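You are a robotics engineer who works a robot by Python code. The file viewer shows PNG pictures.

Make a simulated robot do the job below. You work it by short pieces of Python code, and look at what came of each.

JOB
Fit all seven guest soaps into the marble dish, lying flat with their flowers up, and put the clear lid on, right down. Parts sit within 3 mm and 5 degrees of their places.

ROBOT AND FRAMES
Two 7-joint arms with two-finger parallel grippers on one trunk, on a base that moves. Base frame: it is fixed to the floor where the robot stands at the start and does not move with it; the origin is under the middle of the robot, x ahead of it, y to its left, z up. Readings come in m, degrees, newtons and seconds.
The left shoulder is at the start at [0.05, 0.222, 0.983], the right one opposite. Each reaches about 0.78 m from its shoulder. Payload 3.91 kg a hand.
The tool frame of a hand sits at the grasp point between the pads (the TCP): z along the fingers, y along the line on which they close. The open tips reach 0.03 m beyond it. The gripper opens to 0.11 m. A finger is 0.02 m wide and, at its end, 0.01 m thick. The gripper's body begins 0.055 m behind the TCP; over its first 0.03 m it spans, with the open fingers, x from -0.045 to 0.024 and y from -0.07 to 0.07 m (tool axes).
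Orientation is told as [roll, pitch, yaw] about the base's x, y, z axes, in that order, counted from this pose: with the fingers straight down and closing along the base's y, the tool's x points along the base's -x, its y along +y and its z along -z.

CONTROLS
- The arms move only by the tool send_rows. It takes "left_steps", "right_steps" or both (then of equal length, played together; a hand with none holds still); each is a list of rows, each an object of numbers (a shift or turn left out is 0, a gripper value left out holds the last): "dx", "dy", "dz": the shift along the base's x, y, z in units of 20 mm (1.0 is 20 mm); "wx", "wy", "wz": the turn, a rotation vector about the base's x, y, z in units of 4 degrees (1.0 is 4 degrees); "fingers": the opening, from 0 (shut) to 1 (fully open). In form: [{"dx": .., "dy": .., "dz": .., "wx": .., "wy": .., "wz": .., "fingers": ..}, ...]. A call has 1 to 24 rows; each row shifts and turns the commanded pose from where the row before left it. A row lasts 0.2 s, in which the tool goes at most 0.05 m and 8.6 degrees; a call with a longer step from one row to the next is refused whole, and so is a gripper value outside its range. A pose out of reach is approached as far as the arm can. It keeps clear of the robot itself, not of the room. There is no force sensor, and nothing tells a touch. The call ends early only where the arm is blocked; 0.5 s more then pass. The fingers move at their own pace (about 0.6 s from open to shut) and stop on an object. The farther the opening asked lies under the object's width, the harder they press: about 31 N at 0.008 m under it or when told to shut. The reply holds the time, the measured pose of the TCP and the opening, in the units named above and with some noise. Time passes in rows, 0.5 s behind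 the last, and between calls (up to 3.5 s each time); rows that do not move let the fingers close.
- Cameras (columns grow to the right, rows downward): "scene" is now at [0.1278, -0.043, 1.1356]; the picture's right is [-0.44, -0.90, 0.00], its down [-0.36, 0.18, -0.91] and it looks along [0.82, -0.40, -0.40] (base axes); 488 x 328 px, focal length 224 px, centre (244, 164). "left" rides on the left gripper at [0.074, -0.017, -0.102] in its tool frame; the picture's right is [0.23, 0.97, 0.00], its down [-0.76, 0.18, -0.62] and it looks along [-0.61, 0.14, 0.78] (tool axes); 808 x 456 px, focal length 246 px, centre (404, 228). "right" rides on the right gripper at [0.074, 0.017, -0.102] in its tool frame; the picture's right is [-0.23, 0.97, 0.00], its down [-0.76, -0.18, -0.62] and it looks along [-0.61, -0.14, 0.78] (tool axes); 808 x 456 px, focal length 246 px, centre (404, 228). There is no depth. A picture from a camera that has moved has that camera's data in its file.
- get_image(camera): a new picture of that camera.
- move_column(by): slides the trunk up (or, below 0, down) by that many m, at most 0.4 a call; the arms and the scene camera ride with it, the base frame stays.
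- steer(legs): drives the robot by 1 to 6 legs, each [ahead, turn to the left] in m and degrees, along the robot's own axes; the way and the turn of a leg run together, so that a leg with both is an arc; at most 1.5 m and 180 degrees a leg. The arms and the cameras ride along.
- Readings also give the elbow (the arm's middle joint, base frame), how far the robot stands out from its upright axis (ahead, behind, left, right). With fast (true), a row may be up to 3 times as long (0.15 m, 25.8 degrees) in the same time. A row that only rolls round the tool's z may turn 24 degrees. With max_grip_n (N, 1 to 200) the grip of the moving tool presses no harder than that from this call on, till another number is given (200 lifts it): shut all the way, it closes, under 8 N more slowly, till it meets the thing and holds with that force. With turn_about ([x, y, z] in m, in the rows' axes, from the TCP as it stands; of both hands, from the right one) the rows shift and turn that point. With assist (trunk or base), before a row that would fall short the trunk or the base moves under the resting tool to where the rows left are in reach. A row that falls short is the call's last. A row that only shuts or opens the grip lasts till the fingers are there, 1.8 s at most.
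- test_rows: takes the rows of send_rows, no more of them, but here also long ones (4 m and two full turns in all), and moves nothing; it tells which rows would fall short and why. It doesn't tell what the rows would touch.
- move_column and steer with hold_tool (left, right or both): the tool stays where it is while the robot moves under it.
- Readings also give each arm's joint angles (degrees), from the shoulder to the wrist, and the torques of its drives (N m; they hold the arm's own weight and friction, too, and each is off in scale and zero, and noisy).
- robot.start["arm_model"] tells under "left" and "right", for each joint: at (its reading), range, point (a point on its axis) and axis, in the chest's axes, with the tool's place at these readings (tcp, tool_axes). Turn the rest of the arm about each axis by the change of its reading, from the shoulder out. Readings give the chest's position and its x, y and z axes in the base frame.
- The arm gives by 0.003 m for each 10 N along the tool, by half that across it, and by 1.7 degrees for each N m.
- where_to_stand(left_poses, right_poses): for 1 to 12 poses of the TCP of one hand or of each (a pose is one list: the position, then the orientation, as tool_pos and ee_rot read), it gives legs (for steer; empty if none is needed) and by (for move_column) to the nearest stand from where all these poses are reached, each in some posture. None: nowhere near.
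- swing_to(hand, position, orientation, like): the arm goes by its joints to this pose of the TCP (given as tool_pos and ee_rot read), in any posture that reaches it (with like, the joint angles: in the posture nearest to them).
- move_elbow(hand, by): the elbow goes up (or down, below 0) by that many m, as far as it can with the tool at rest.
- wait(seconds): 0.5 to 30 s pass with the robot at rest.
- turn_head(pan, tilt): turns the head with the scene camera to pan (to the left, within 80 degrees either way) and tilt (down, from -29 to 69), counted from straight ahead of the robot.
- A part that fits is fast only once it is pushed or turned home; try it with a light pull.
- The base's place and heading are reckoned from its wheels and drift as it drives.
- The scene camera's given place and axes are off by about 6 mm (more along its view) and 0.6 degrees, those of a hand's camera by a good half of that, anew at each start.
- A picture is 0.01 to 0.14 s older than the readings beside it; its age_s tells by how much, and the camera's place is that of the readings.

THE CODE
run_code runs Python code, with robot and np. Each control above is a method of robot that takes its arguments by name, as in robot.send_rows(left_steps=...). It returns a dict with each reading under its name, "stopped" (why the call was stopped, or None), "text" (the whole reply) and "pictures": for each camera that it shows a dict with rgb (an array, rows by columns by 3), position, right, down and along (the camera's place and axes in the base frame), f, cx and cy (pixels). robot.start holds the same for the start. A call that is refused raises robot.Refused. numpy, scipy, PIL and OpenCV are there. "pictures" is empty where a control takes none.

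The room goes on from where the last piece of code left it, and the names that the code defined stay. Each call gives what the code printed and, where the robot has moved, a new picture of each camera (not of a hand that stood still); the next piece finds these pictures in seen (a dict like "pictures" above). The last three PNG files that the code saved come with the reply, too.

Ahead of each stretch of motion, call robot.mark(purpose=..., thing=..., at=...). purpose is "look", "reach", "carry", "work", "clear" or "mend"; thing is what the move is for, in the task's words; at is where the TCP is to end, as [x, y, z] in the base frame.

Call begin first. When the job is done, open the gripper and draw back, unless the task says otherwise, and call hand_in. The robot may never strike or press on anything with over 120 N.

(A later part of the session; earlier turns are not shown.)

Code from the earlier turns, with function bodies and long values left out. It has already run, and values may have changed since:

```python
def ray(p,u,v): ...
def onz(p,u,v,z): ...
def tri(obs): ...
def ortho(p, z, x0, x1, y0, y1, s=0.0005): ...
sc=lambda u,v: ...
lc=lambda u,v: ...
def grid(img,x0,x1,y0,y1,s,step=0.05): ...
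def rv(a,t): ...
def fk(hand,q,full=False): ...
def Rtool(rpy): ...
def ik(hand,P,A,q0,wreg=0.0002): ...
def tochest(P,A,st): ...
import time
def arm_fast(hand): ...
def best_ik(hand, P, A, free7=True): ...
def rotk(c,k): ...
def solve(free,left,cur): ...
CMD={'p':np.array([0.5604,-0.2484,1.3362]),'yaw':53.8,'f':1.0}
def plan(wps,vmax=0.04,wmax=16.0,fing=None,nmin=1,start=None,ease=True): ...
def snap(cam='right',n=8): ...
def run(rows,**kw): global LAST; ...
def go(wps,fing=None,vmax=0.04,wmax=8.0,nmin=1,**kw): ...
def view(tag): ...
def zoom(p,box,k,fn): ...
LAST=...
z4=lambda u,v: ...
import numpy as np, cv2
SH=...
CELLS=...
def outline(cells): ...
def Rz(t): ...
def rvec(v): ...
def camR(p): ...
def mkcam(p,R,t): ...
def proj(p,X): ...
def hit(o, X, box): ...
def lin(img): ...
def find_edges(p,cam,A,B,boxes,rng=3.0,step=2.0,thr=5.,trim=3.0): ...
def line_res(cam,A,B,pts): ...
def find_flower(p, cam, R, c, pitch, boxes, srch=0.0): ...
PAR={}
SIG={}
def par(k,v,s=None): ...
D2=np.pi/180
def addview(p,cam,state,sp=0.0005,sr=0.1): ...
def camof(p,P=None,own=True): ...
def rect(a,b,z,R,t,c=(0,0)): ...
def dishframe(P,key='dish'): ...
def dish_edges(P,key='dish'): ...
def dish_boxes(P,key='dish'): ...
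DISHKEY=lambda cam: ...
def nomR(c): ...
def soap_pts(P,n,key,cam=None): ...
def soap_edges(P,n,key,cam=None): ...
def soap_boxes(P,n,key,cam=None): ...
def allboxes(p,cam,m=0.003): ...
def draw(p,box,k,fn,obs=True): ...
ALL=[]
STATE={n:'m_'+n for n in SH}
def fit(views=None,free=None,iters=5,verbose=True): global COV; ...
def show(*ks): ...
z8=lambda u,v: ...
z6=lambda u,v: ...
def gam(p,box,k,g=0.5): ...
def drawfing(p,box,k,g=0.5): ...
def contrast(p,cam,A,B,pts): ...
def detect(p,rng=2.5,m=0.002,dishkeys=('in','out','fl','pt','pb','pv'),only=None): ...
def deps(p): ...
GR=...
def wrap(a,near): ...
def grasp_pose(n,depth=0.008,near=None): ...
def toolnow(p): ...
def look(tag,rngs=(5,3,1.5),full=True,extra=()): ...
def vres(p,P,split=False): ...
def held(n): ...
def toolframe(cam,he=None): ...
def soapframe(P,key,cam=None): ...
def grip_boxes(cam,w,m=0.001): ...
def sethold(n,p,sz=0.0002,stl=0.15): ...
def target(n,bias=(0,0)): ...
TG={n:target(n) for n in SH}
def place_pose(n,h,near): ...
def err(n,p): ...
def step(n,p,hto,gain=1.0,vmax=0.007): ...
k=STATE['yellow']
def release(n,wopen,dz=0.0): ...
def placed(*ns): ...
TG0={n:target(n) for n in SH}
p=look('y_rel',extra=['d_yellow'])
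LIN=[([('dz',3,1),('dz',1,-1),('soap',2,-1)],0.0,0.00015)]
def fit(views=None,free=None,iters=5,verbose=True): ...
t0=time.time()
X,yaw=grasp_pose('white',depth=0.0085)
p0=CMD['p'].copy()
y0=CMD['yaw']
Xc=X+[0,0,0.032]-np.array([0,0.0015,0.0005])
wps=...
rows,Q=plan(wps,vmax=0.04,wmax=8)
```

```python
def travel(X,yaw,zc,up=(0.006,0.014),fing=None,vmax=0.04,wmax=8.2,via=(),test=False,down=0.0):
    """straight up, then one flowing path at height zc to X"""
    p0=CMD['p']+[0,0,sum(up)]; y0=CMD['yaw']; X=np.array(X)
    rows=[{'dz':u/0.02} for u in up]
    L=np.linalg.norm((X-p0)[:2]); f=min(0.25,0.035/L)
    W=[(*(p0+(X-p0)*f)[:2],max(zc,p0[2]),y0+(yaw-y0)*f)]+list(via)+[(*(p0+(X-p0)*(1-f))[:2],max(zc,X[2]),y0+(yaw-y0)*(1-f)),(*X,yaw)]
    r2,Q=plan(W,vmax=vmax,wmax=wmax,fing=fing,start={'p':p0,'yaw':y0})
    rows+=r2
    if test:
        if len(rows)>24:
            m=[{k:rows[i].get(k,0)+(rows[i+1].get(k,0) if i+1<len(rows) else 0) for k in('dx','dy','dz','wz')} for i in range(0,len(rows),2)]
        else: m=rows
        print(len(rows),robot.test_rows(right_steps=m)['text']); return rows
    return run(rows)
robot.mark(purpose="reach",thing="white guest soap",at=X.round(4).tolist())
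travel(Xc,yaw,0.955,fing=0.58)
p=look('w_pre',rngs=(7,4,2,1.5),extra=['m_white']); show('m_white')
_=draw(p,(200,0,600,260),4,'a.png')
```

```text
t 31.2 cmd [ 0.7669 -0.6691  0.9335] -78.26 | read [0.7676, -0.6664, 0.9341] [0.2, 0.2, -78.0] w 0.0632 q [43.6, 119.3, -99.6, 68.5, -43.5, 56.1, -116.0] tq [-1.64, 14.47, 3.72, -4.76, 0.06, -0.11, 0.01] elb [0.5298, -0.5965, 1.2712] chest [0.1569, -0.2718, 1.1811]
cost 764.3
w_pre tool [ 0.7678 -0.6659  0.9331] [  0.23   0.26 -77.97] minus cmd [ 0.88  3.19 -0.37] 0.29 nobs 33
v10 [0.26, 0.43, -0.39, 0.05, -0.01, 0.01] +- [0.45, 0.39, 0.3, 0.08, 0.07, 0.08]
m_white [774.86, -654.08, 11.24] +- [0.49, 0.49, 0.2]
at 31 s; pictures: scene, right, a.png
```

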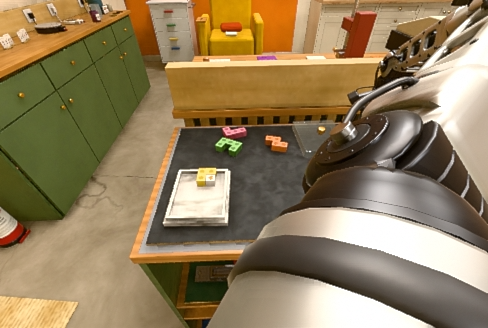

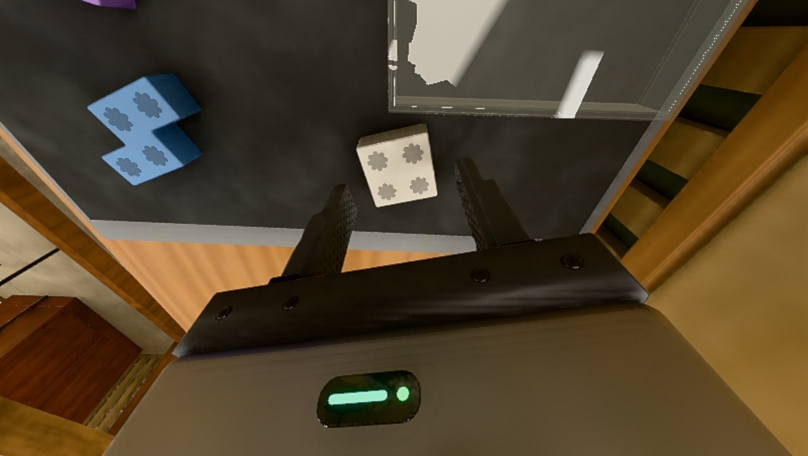

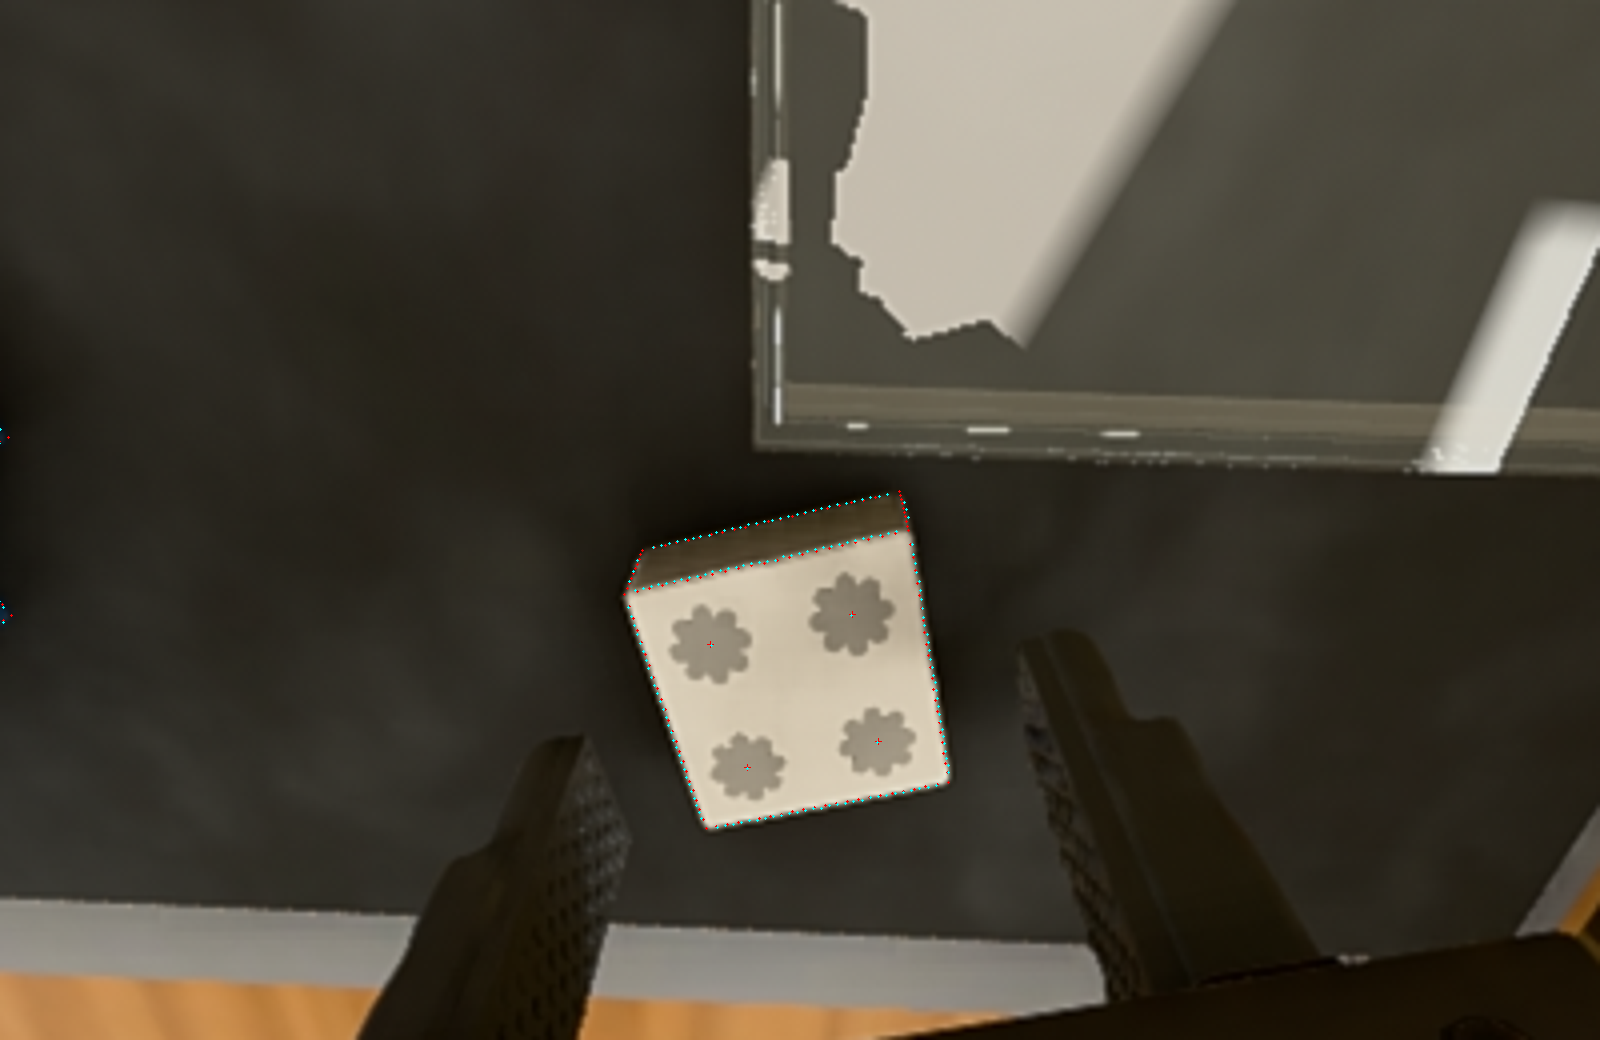

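```python
def pick(n,p,depth=0.0085):
    X,yaw=grasp_pose(n,depth); t,y,e=toolnow(p); d=X-t
    print('shift',(d*1000).round(2),round(yaw-y,2))
    rows,Q=plan([(*(CMD['p']+d),CMD['yaw']+yaw-y)],vmax=0.012,wmax=8)
    r=run(rows+[{},{'fingers':0.0}],max_grip_n=20)
    k='m_'+n+'2'; par(k,PAR['m_'+n],[0.01,0.01,0.1]); STATE[n]=k
    p=look(n+'_grip',rngs=(4,2,1.5),extra=[k]); show('m_'+n,k)
    key=sethold(n,p); held(n)
    SIG[key][1][3]=0.15*D2; SIG[key][1][:2]=0.0003
    return p
p=pick('white',p)
_=draw(p,(280,80,560,270),4,'a.png')
```

```text
shift [ -2.34  -2.26 -31.13] -0.79
t 33.1 cmd [ 0.7645 -0.6714  0.9023] -79.05 | read [0.7651, -0.6697, 0.9029] [0.2, -0.4, -79.0] w 0.0464 q [45.7, 116.1, -105.2, 67.2, -42.0, 52.1, -116.0] tq [-1.1, 13.31, 2.83, -5.15, 0.12, 0.04, -0.08] elb [0.5387, -0.5947, 1.2576] chest [0.1568, -0.2718, 1.1811]
cost 834.3
white_grip tool [ 0.7648 -0.6691  0.902 ] [  0.23  -0.11 -78.94] minus cmd [ 0.29  2.33 -0.35] 0.11 nobs 30
v11 [0.27, 0.23, -0.88, 0.08, -0.11, -0.03] +- [0.38, 0.35, 0.27, 0.08, 0.06, 0.08]
m_white [774.58, -654.2, 11.23] +- [0.39, 0.44, 0.19]
m_white2 [774.43, -654.07, 11.11] +- [0.39, 0.46, 0.18]
held white grip centre xy [-0.89  0.21] depth 8.65 yaw 0.06 tilt [-0.23  0.11] +- [1.  1.  0.2] [1.   0.15 0.15]
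at 33 s; pictures: scene, right, a.png
```

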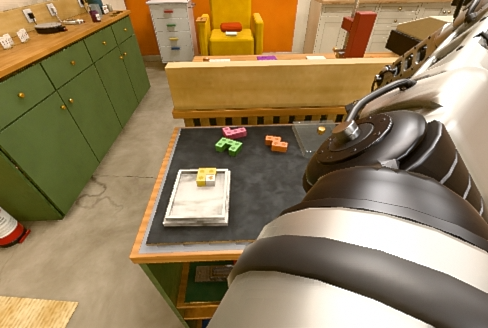

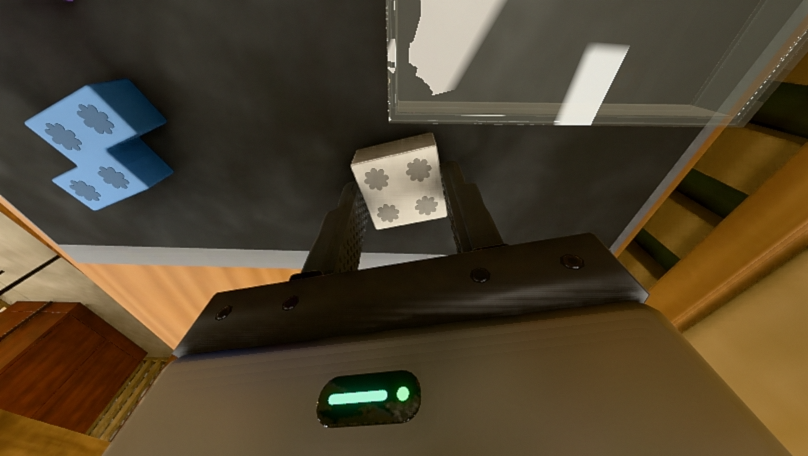

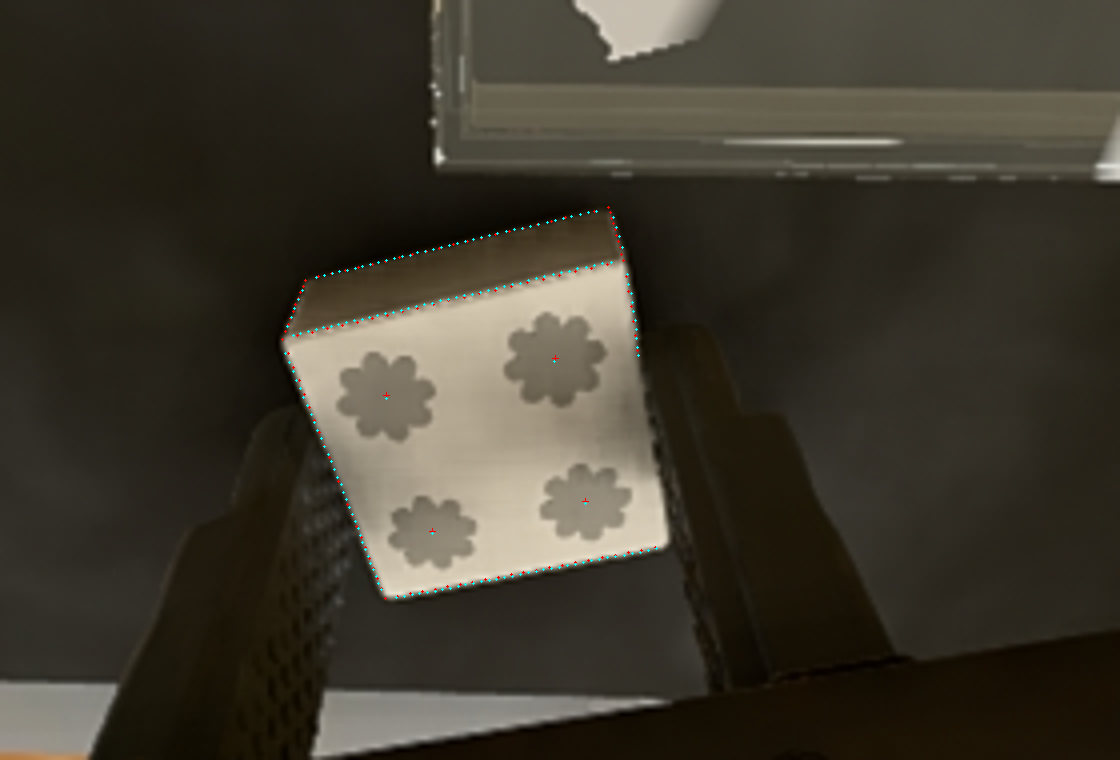

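```python
OFF=np.array([-0.0001,0.0016,0.0006])
def carry(n,near,zc=0.958,up=(0.008,0.016,0.014),**kw):
    X,yaw=place_pose(n,0.0255,near); print(X,yaw)
    robot.mark(purpose="carry",thing=n+" guest soap",at=(X-[0,0,0.0255]).round(4).tolist())
    travel(X-OFF,yaw-0.2,zc,up=up,vmax=0.035,**kw)
    p=look(n+'_hover',extra=[STATE[n]]); held(n); placed(); err(n,p); return p
p=carry('white',-96)
_=draw(p,(160,0,660,270),3,'a.png')
```

```text
[ 0.70112656 -0.14715072  0.94017039] -96.17030183566933
t 37.6 cmd [ 0.7012 -0.1488  0.9396] -96.37 | read [0.7033, -0.1476, 0.941] [-0.1, 0.3, -96.3] w 0.0464 q [-44.4, 134.2, 11.1, 101.3, -59.4, 47.4, -8.3] tq [7.36, 5.95, 3.94, -3.11, 0.07, -0.12, -0.09] elb [0.6301, -0.3565, 1.3156] chest [0.1569, -0.2719, 1.1807]
cost 921.0
white_hover tool [ 0.7032 -0.147   0.9405] [ -0.11   0.33 -96.25] minus cmd [1.93 1.74 0.93] 0.12 nobs 49
v12 [0.14, 0.09, 0.4, -0.05, -0.05, -0.05] +- [0.25, 0.27, 0.24, 0.08, 0.05, 0.04]
held white grip centre xy [-0.82  0.29] depth 8.73 yaw -0.02 tilt [-0.22  0.01] +- [0.11 0.07 0.16] [0.12 0.14 0.13]
yellow placed off [ 0.15 -0.3 ] yaw -0.11
white off (dish xy, mm) [2.06 0.51] yaw -0.17 height 26.03 tilt [0.33 0.32]
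at 38 s; pictures: scene, right, a.png
```

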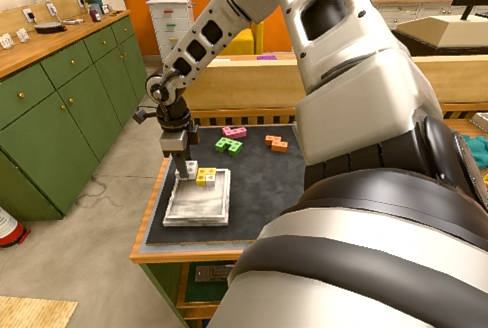

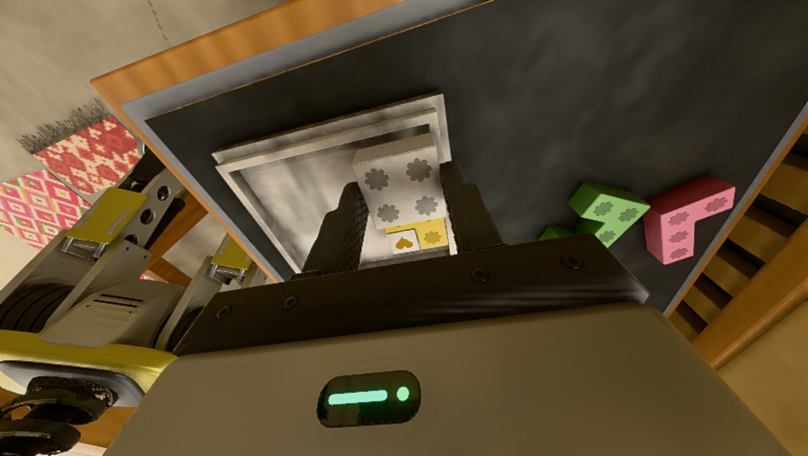

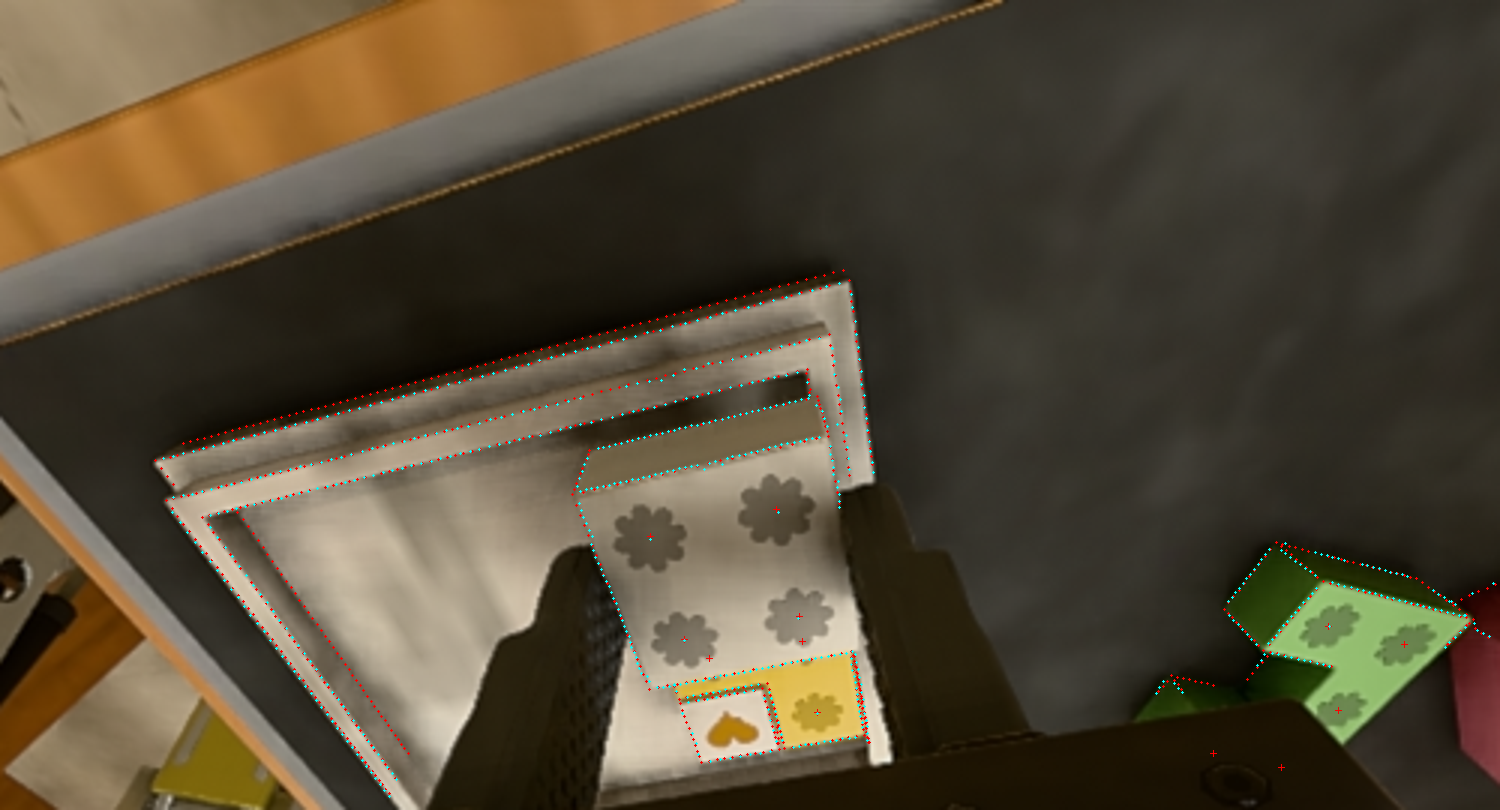

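```python
step('white',p,0.0145)
p=look('white_mid',extra=[],full=False); d,da,h=err('white',p)
_=draw(p,(260,50,560,270),4,'a.png')
```

```text
white off (dish xy, mm) [2.06 0.51] yaw -0.17 height 26.03 tilt [0.33 0.32]
t 38.4 cmd [ 0.6991 -0.149   0.928 ] -96.2 | read [0.7008, -0.1464, 0.9285] [-0.2, 0.3, -96.3] w 0.0464 q [-46.3, 134.6, 11.1, 101.4, -60.1, 45.4, -7.6] tq [7.34, 6.9, 3.92, -2.91, 0.07, -0.13, -0.01] elb [0.6329, -0.3496, 1.3158] chest [0.1569, -0.2718, 1.1807]
white_mid tool [ 0.7007 -0.1467  0.9287] [ -0.14   0.24 -96.19] minus cmd [1.6  2.32 0.64] 0.01 nobs 40
v13 [0.01, -0.24, 0.34, -0.01, 0.02, -0.04] +- [0.13, 0.19, 0.17, 0.07, 0.03, 0.02]
white off (dish xy, mm) [-0.4   0.47] yaw -0.11 height 14.2 tilt [0.24 0.35]
at 38 s; pictures: scene, right, a.png
```

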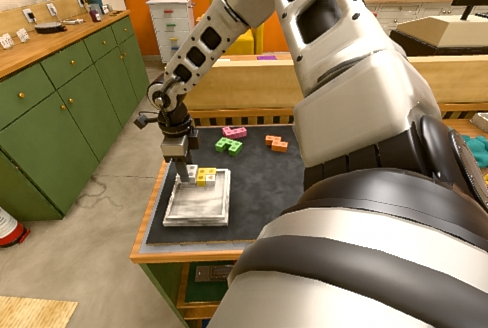

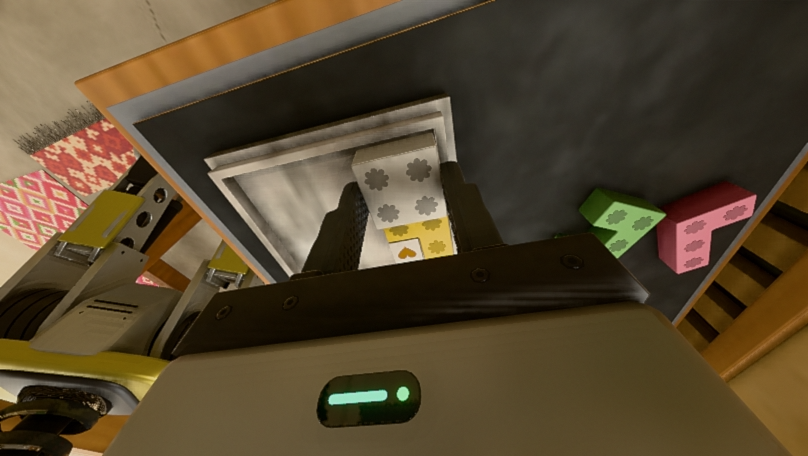

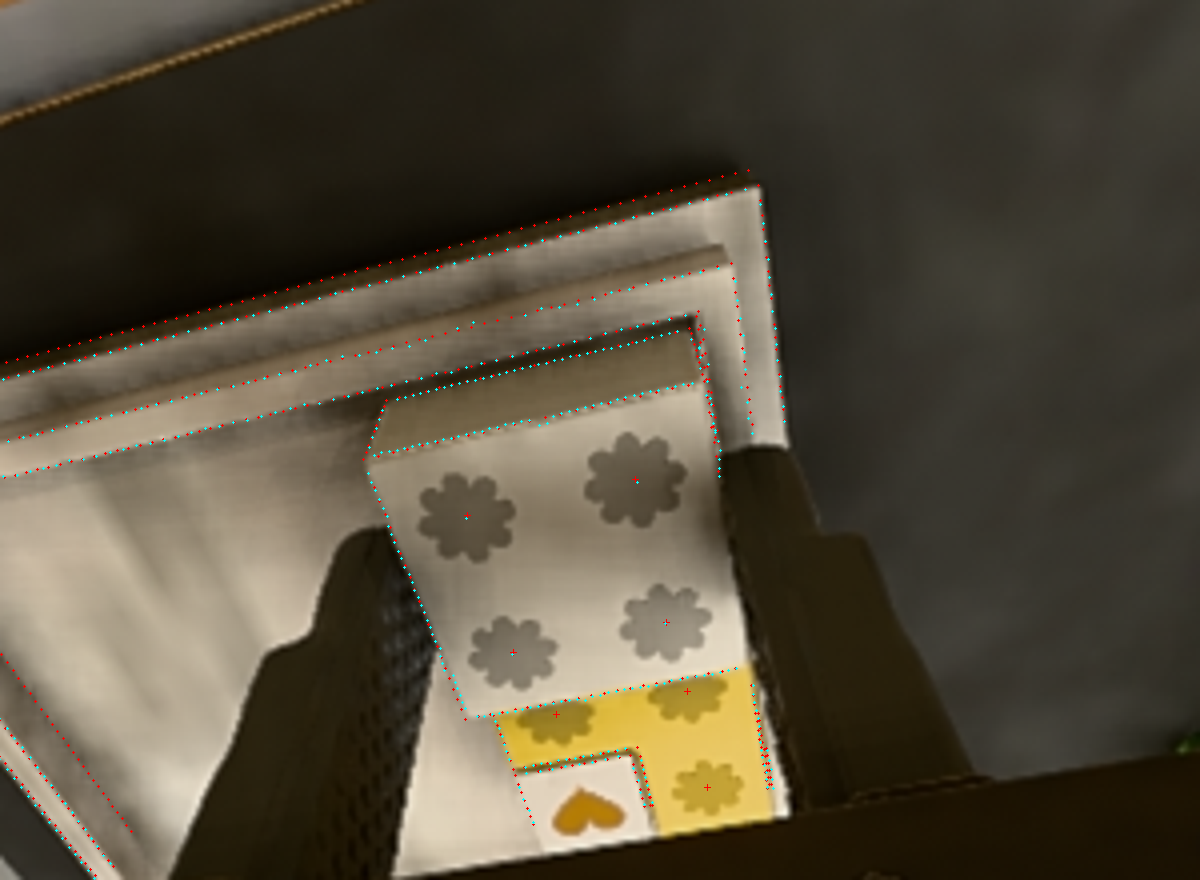

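```python
def setdown(n,p,hto=0.0,gain=1.0,dw=0.008):
    step(n,p,hto,gain=gain)
    p=look(n+'_down',extra=[],full=False); d,da,h=err(n,p)
    if h<hto+0.0011 and np.linalg.norm(d)<0.0014:
        robot.mark(purpose="clear",thing=n+" guest soap",at=(CMD['p']+[0,0,0.04]).round(4).tolist())
        release(n,LAST['right_gripper_width']+dw)
        p=look(n+'_rel',rngs=(4,2,1.5),extra=['d_'+n]); placed()
    else: print('NOT released')
    return p
p=setdown('white',p)
_=draw(p,(260,50,560,270),4,'a.png')
```

```text
white off (dish xy, mm) [-0.4   0.47] yaw -0.11 height 14.2 tilt [0.24 0.35]
t 39.3 cmd [ 0.6995 -0.1495  0.9138] -96.1 | read [0.6995, -0.1491, 0.9153] [-0.1, 0.2, -96.3] w 0.0464 q [-48.6, 134.8, 11.1, 101.0, -60.9, 43.5, -7.1] tq [7.03, 6.33, 3.93, -3.6, 0.09, -0.14, -0.01] elb [0.6347, -0.3444, 1.3058] chest [0.1568, -0.2719, 1.1807]
white_down tool [ 0.7004 -0.1482  0.9153] [-5.00e-02  3.80e-01 -9.62e+01] minus cmd [0.9  1.39 1.48] -0.1 nobs 38
v14 [0.48, -0.71, -1.21, 0.07, -0.06, -0.02] +- [0.11, 0.17, 0.16, 0.07, 0.03, 0.02]
white off (dish xy, mm) [-0.53 -0.9 ] yaw -0.12 height 0.85 tilt [0.38 0.26]
t 39.9 cmd [ 0.6995 -0.1495  0.9138] -96.1 | read [0.6995, -0.1491, 0.9153] [-0.1, 0.2, -96.3] w 0.0542 q [-48.6, 134.9, 11.1, 101.0, -60.9, 43.5, -7.0] tq [7.56, 5.38, 3.77, -2.9, 0.18, -0.02, -0.12] elb [0.6347, -0.3444, 1.3058] chest [0.1568, -0.2719, 1.1807]
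cost 1173.0
white_rel tool [ 0.7003 -0.148   0.9155] [  0.     0.33 -96.19] minus cmd [0.8  1.57 1.66] -0.1 nobs 39
v15 [0.29, -0.54, -0.97, 0.07, -0.07, -0.02] +- [0.2, 0.23, 0.21, 0.07, 0.04, 0.04]
yellow placed off [ 0.13 -0.17] yaw -0.01
white placed off [-0.61 -1.09] yaw -0.16
at 40 s; pictures: scene, right, a.png
```

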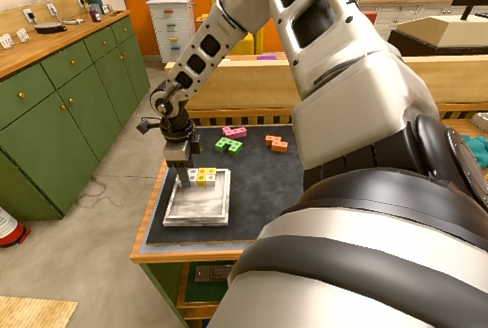

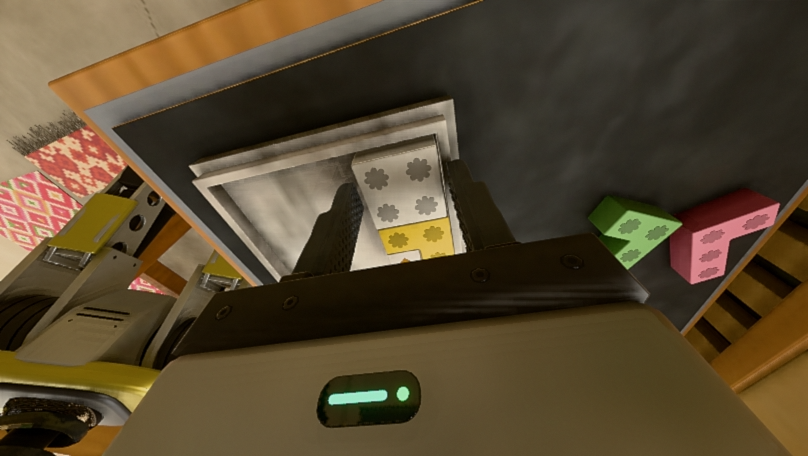

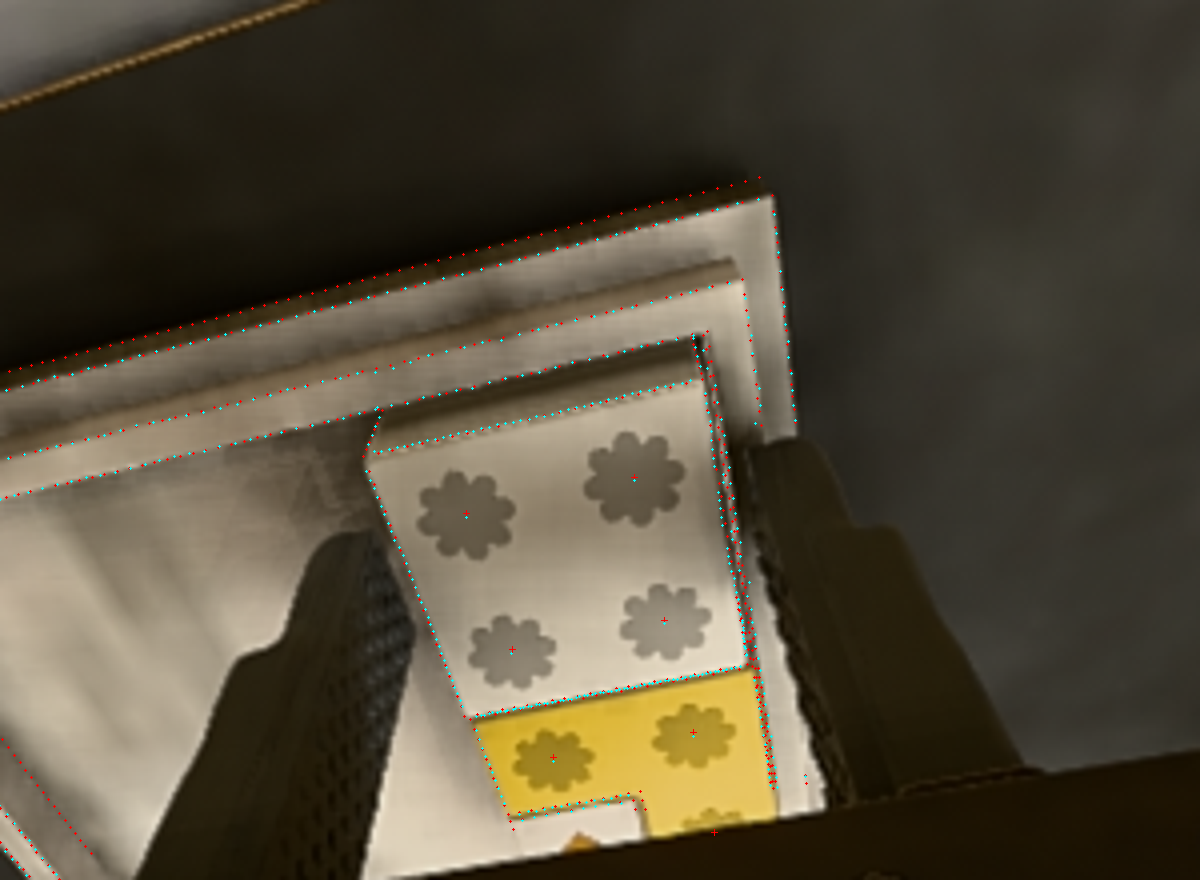

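```python
GR['green']=((-0.4,-1),-180); GR['purple']=((-2,0),90)
def room(n,w,near):
    X,yaw=grasp_pose(n,near=near); R=Rz(yaw*D2)
    F=np.array([[x,s*(w/2+y),0] for s in(1,-1) for x in np.linspace(-.01,.01,6) for y in np.linspace(0,.011,4)])@R.T+X
    o={}
    for m in SH:
        if STATE[m][0]!='m': continue
        b,_,_,_,_=soap_pts(PAR,m,STATE[m]); c=(b[:,:2]*1e4).astype(np.float32)
        o[m]=round(min(-cv2.pointPolygonTest(c,(float(f[0]*1e4),float(f[1]*1e4)),True) for f in F)/10,1)
    print(n,{k:v for k,v in o.items() if v<40})
room('green',0.086,-213)
def reach(n,near,w,zc=0.955,depth=0.0085,off=(0,0.002,0.0005),test=False):
    X,yaw=grasp_pose(n,depth,near=near); print(X,yaw); Xc=X+[0,0,0.032]-np.array(off)
    if test: return travel(Xc,yaw,zc,fing=w/0.11,test=True)
    robot.mark(purpose="reach",thing=n+" guest soap",at=X.round(4).tolist())
    travel(Xc,yaw,zc,fing=w/0.11)
    p=look(n+'_pre',rngs=(7,4,2,1.5),extra=['m_'+n]); show('m_'+n); return p
_=reach('green',-213,0.086,test=True)
```

```text
green {'green': 7.8, 'pink': 29.3}
[ 0.83968415 -0.26169176  0.90230486] -213.5207315916823
18 every row is in reach
at 40 s; pictures: scene
```

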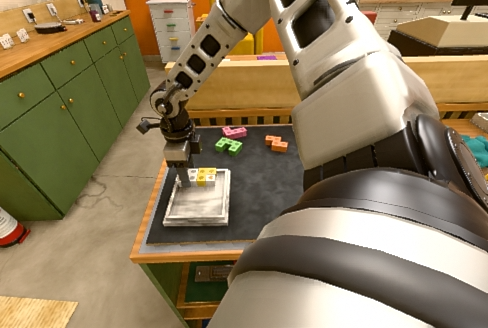

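```python
p=reach('green',-213,0.086)
show('he_right','zmat','soap'); placed()
_=draw(p,(200,0,600,260),4,'a.png')
```

```text
[ 0.83968415 -0.26169176  0.90230486] -213.5207315916823
t 44.0 cmd [ 0.8397 -0.2637  0.9338] -213.52 | read [0.8396, -0.262, 0.9335] [0.0, -0.2, 146.6] w 0.0863 q [-46.2, 131.7, -9.9, 75.7, -30.6, 48.7, 63.9] tq [7.32, 9.02, 2.11, -5.22, 0.11, 0.0, -0.11] elb [0.639, -0.3684, 1.3004] chest [0.1568, -0.2719, 1.1807]
cost 1226.6
green_pre tool [ 0.8394 -0.2612  0.9341] [ 2.0000e-02 -2.4000e-01  1.4681e+02] minus cmd [-0.31  2.49  0.31] 0.33 nobs 34
v16 [-0.62, 0.55, 0.9, 0.03, 0.1, -0.02] +- [0.31, 0.35, 0.2, 0.07, 0.08, 0.04]
m_green [861.16, -247.48, -33.59] +- [0.19, 0.23, 0.07]
he_right [1.59, 1.8, -0.14, -0.19, -0.12, -0.01] +- [0.14, 0.22, 0.47, 0.04, 0.04, 0.05]
zmat [859.2] +- [0.49]
soap [24.02, 0.8, 20.88] +- [0.01, 0.02, 0.05]
yellow placed off [ 0.12 -0.19] yaw -0.01
white placed off [-0.62 -1.09] yaw -0.15
at 44 s; pictures: scene, right, a.png
```

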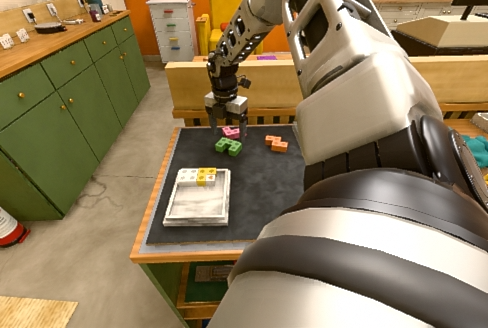

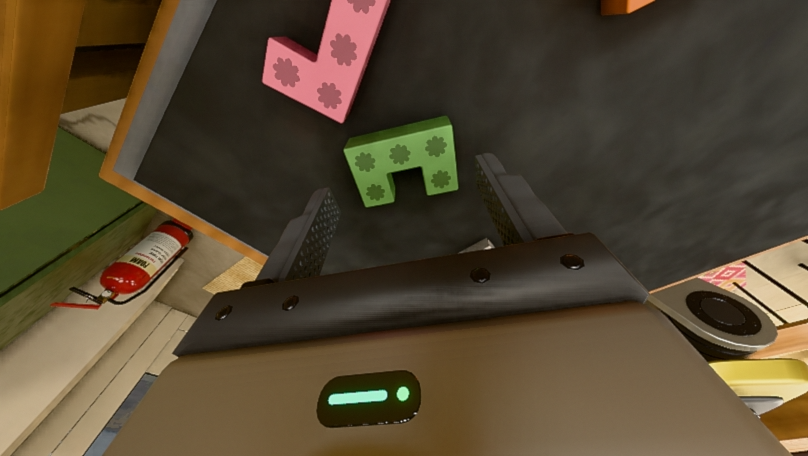

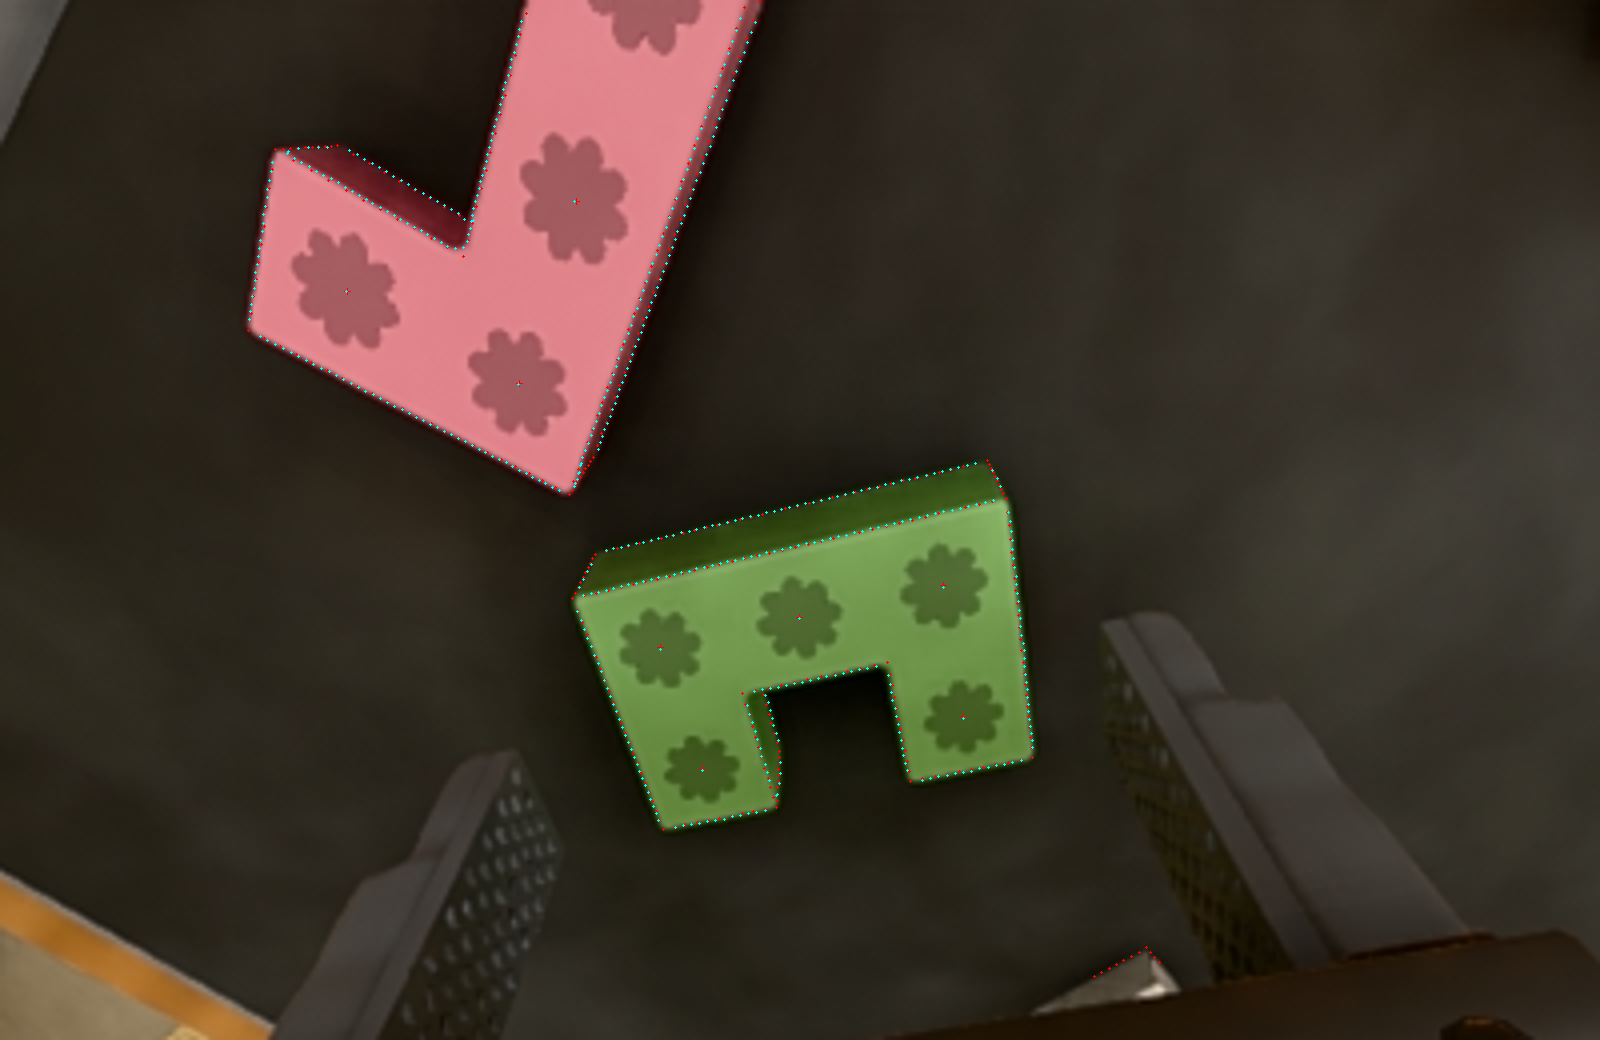

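```python
p=pick('green',p,depth=0.0083)
_=draw(p,(280,80,560,270),4,'b.png')
assert abs(LAST['right_gripper_width']-0.0704)<0.002
TG['green']=target('green',(-0.0003,0.0))
OFF=np.array([0.0002,0.0018,0.0006])
p=carry('green',-186,zc=0.953,up=(0.008,0.016,0.010))
_=draw(p,(160,0,660,290),3,'a.png')
```

```text
shift [  0.49  -0.97 -32.33] -0.4
t 45.9 cmd [ 0.8402 -0.2647  0.9015] -213.92 | read [0.8396, -0.2627, 0.8998] [-0.1, 0.2, 146.2] w 0.0707 q [-52.7, 130.8, -7.1, 74.0, -30.2, 45.0, 63.9] tq [6.75, 7.72, 2.39, -5.77, 0.17, 0.03, -0.1] elb [0.6472, -0.3626, 1.2803] chest [0.1569, -0.2718, 1.1807]
cost 1297.1
green_grip tool [ 0.84   -0.2622  0.901 ] [ -0.22   0.26 146.39] minus cmd [-0.22  2.47 -0.48] 0.31 nobs 34
v17 [1.07, 0.32, 0.96, -0.03, -0.07, -0.02] +- [0.28, 0.3, 0.18, 0.06, 0.07, 0.04]
m_green [860.97, -247.5, -33.61] +- [0.18, 0.2, 0.07]
m_green2 [860.59, -247.0, -33.54] +- [0.21, 0.22, 0.13]
held green grip centre xy [0.89 0.04] depth 9.13 yaw -359.93 tilt [ 0.22 -0.26] +- [1.  1.  0.2] [1.   0.15 0.15]
[ 0.6552635  -0.15338196  0.93936508] -186.19180477217168
t 48.7 cmd [ 0.6551 -0.1552  0.9388] -186.39 | read [0.6553, -0.1523, 0.9391] [0.0, -0.3, 173.6] w 0.0707 q [-41.6, 134.7, 10.9, 111.8, -66.0, 45.1, 93.3] tq [7.44, 6.83, 4.38, -2.55, 0.19, 0.1, -0.01] elb [0.6264, -0.3581, 1.3269] chest [0.1576, -0.2718, 1.181]
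cost 1505.1
green_hover tool [ 0.655  -0.1517  0.9387] [ 1.4000e-01 -2.4000e-01  1.7373e+02] minus cmd [-0.07  3.44 -0.07] 0.12 nobs 56
v18 [-0.46, -0.12, 0.24, -0.05, 0.04, -0.04] +- [0.26, 0.29, 0.18, 0.07, 0.07, 0.05]
held green grip centre xy [ 0.85 -0.01] depth 9.13 yaw -359.95 tilt [ 0.23 -0.32] +- [0.1  0.06 0.14] [0.09 0.13 0.13]
yellow placed off [ 0.05 -0.37] yaw -0.16
white placed off [-0.6  -1.32] yaw 0.03
green off (dish xy, mm) [-0.79  1.43] yaw -0.12 height 25.0 tilt [-0.37  0.57]
at 49 s; pictures: scene, right, b.png, a.png
```

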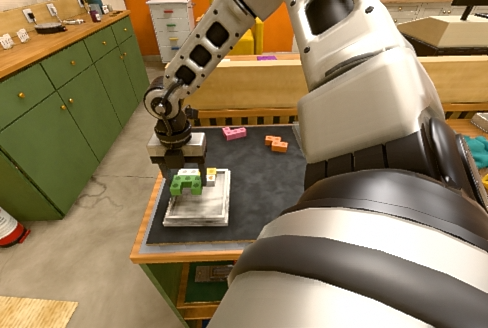

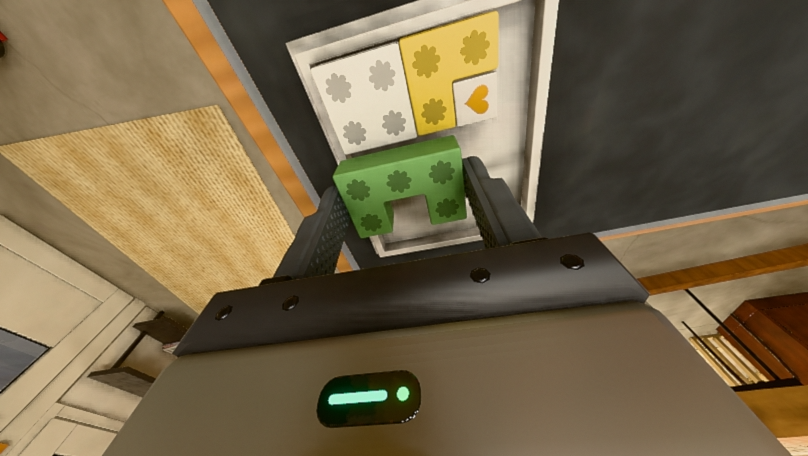

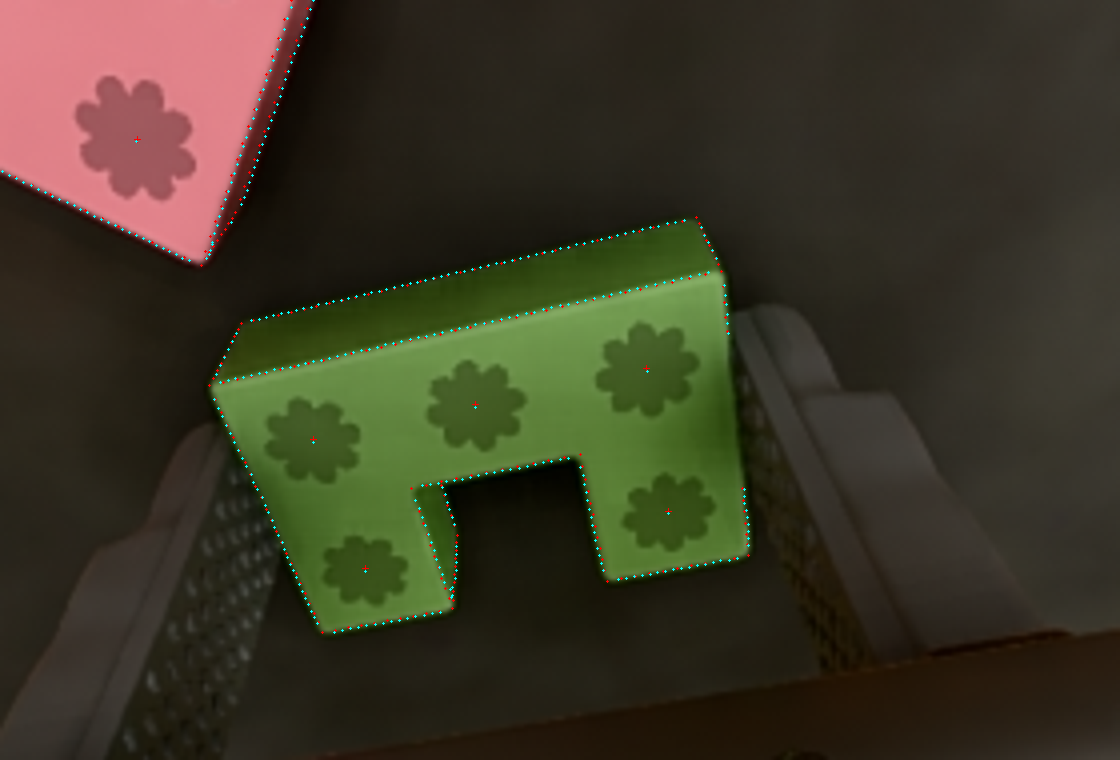

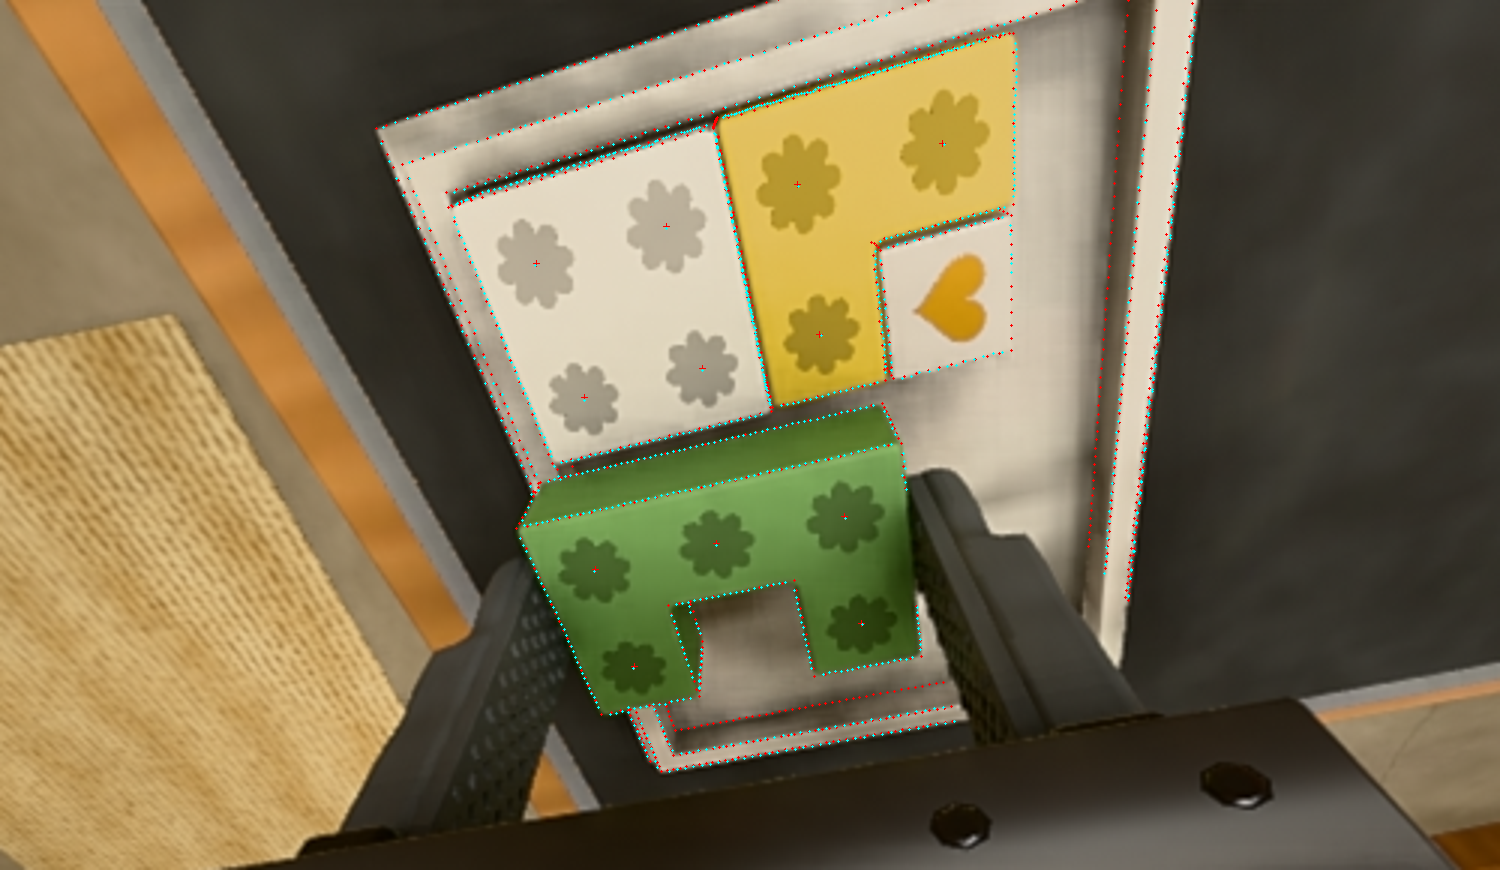

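```python
step('green',p,0.0135,gain=0.8)
p=look('green_mid',extra=[],full=False); d,da,h=err('green',p)
_=draw(p,(260,20,560,270),4,'a.png')
```

```text
green off (dish xy, mm) [-0.79  1.43] yaw -0.12 height 25.0 tilt [-0.37  0.57]
t 49.5 cmd [ 0.6556 -0.1564  0.9273] -186.29 | read [0.6561, -0.154, 0.9263] [0.1, -0.3, 173.6] w 0.0707 q [-43.6, 134.9, 10.6, 111.5, -67.0, 43.2, 93.8] tq [6.97, 5.31, 4.03, -2.9, 0.08, -0.04, -0.07] elb [0.6315, -0.3543, 1.3241] chest [0.1576, -0.2717, 1.1811]
green_mid tool [ 0.6555 -0.1534  0.9267] [ 1.3000e-01 -2.1000e-01  1.7369e+02] minus cmd [-0.1   2.98 -0.55] -0.01 nobs 52
v19 [0.36, 1.15, 0.68, 0.0, -0.03, 0.02] +- [0.17, 0.17, 0.1, 0.06, 0.07, 0.03]
green off (dish xy, mm) [-0.12 -0.17] yaw -0.16 height 13.01 tilt [-0.36  0.54]
at 50 s; pictures: scene, right, a.png
```

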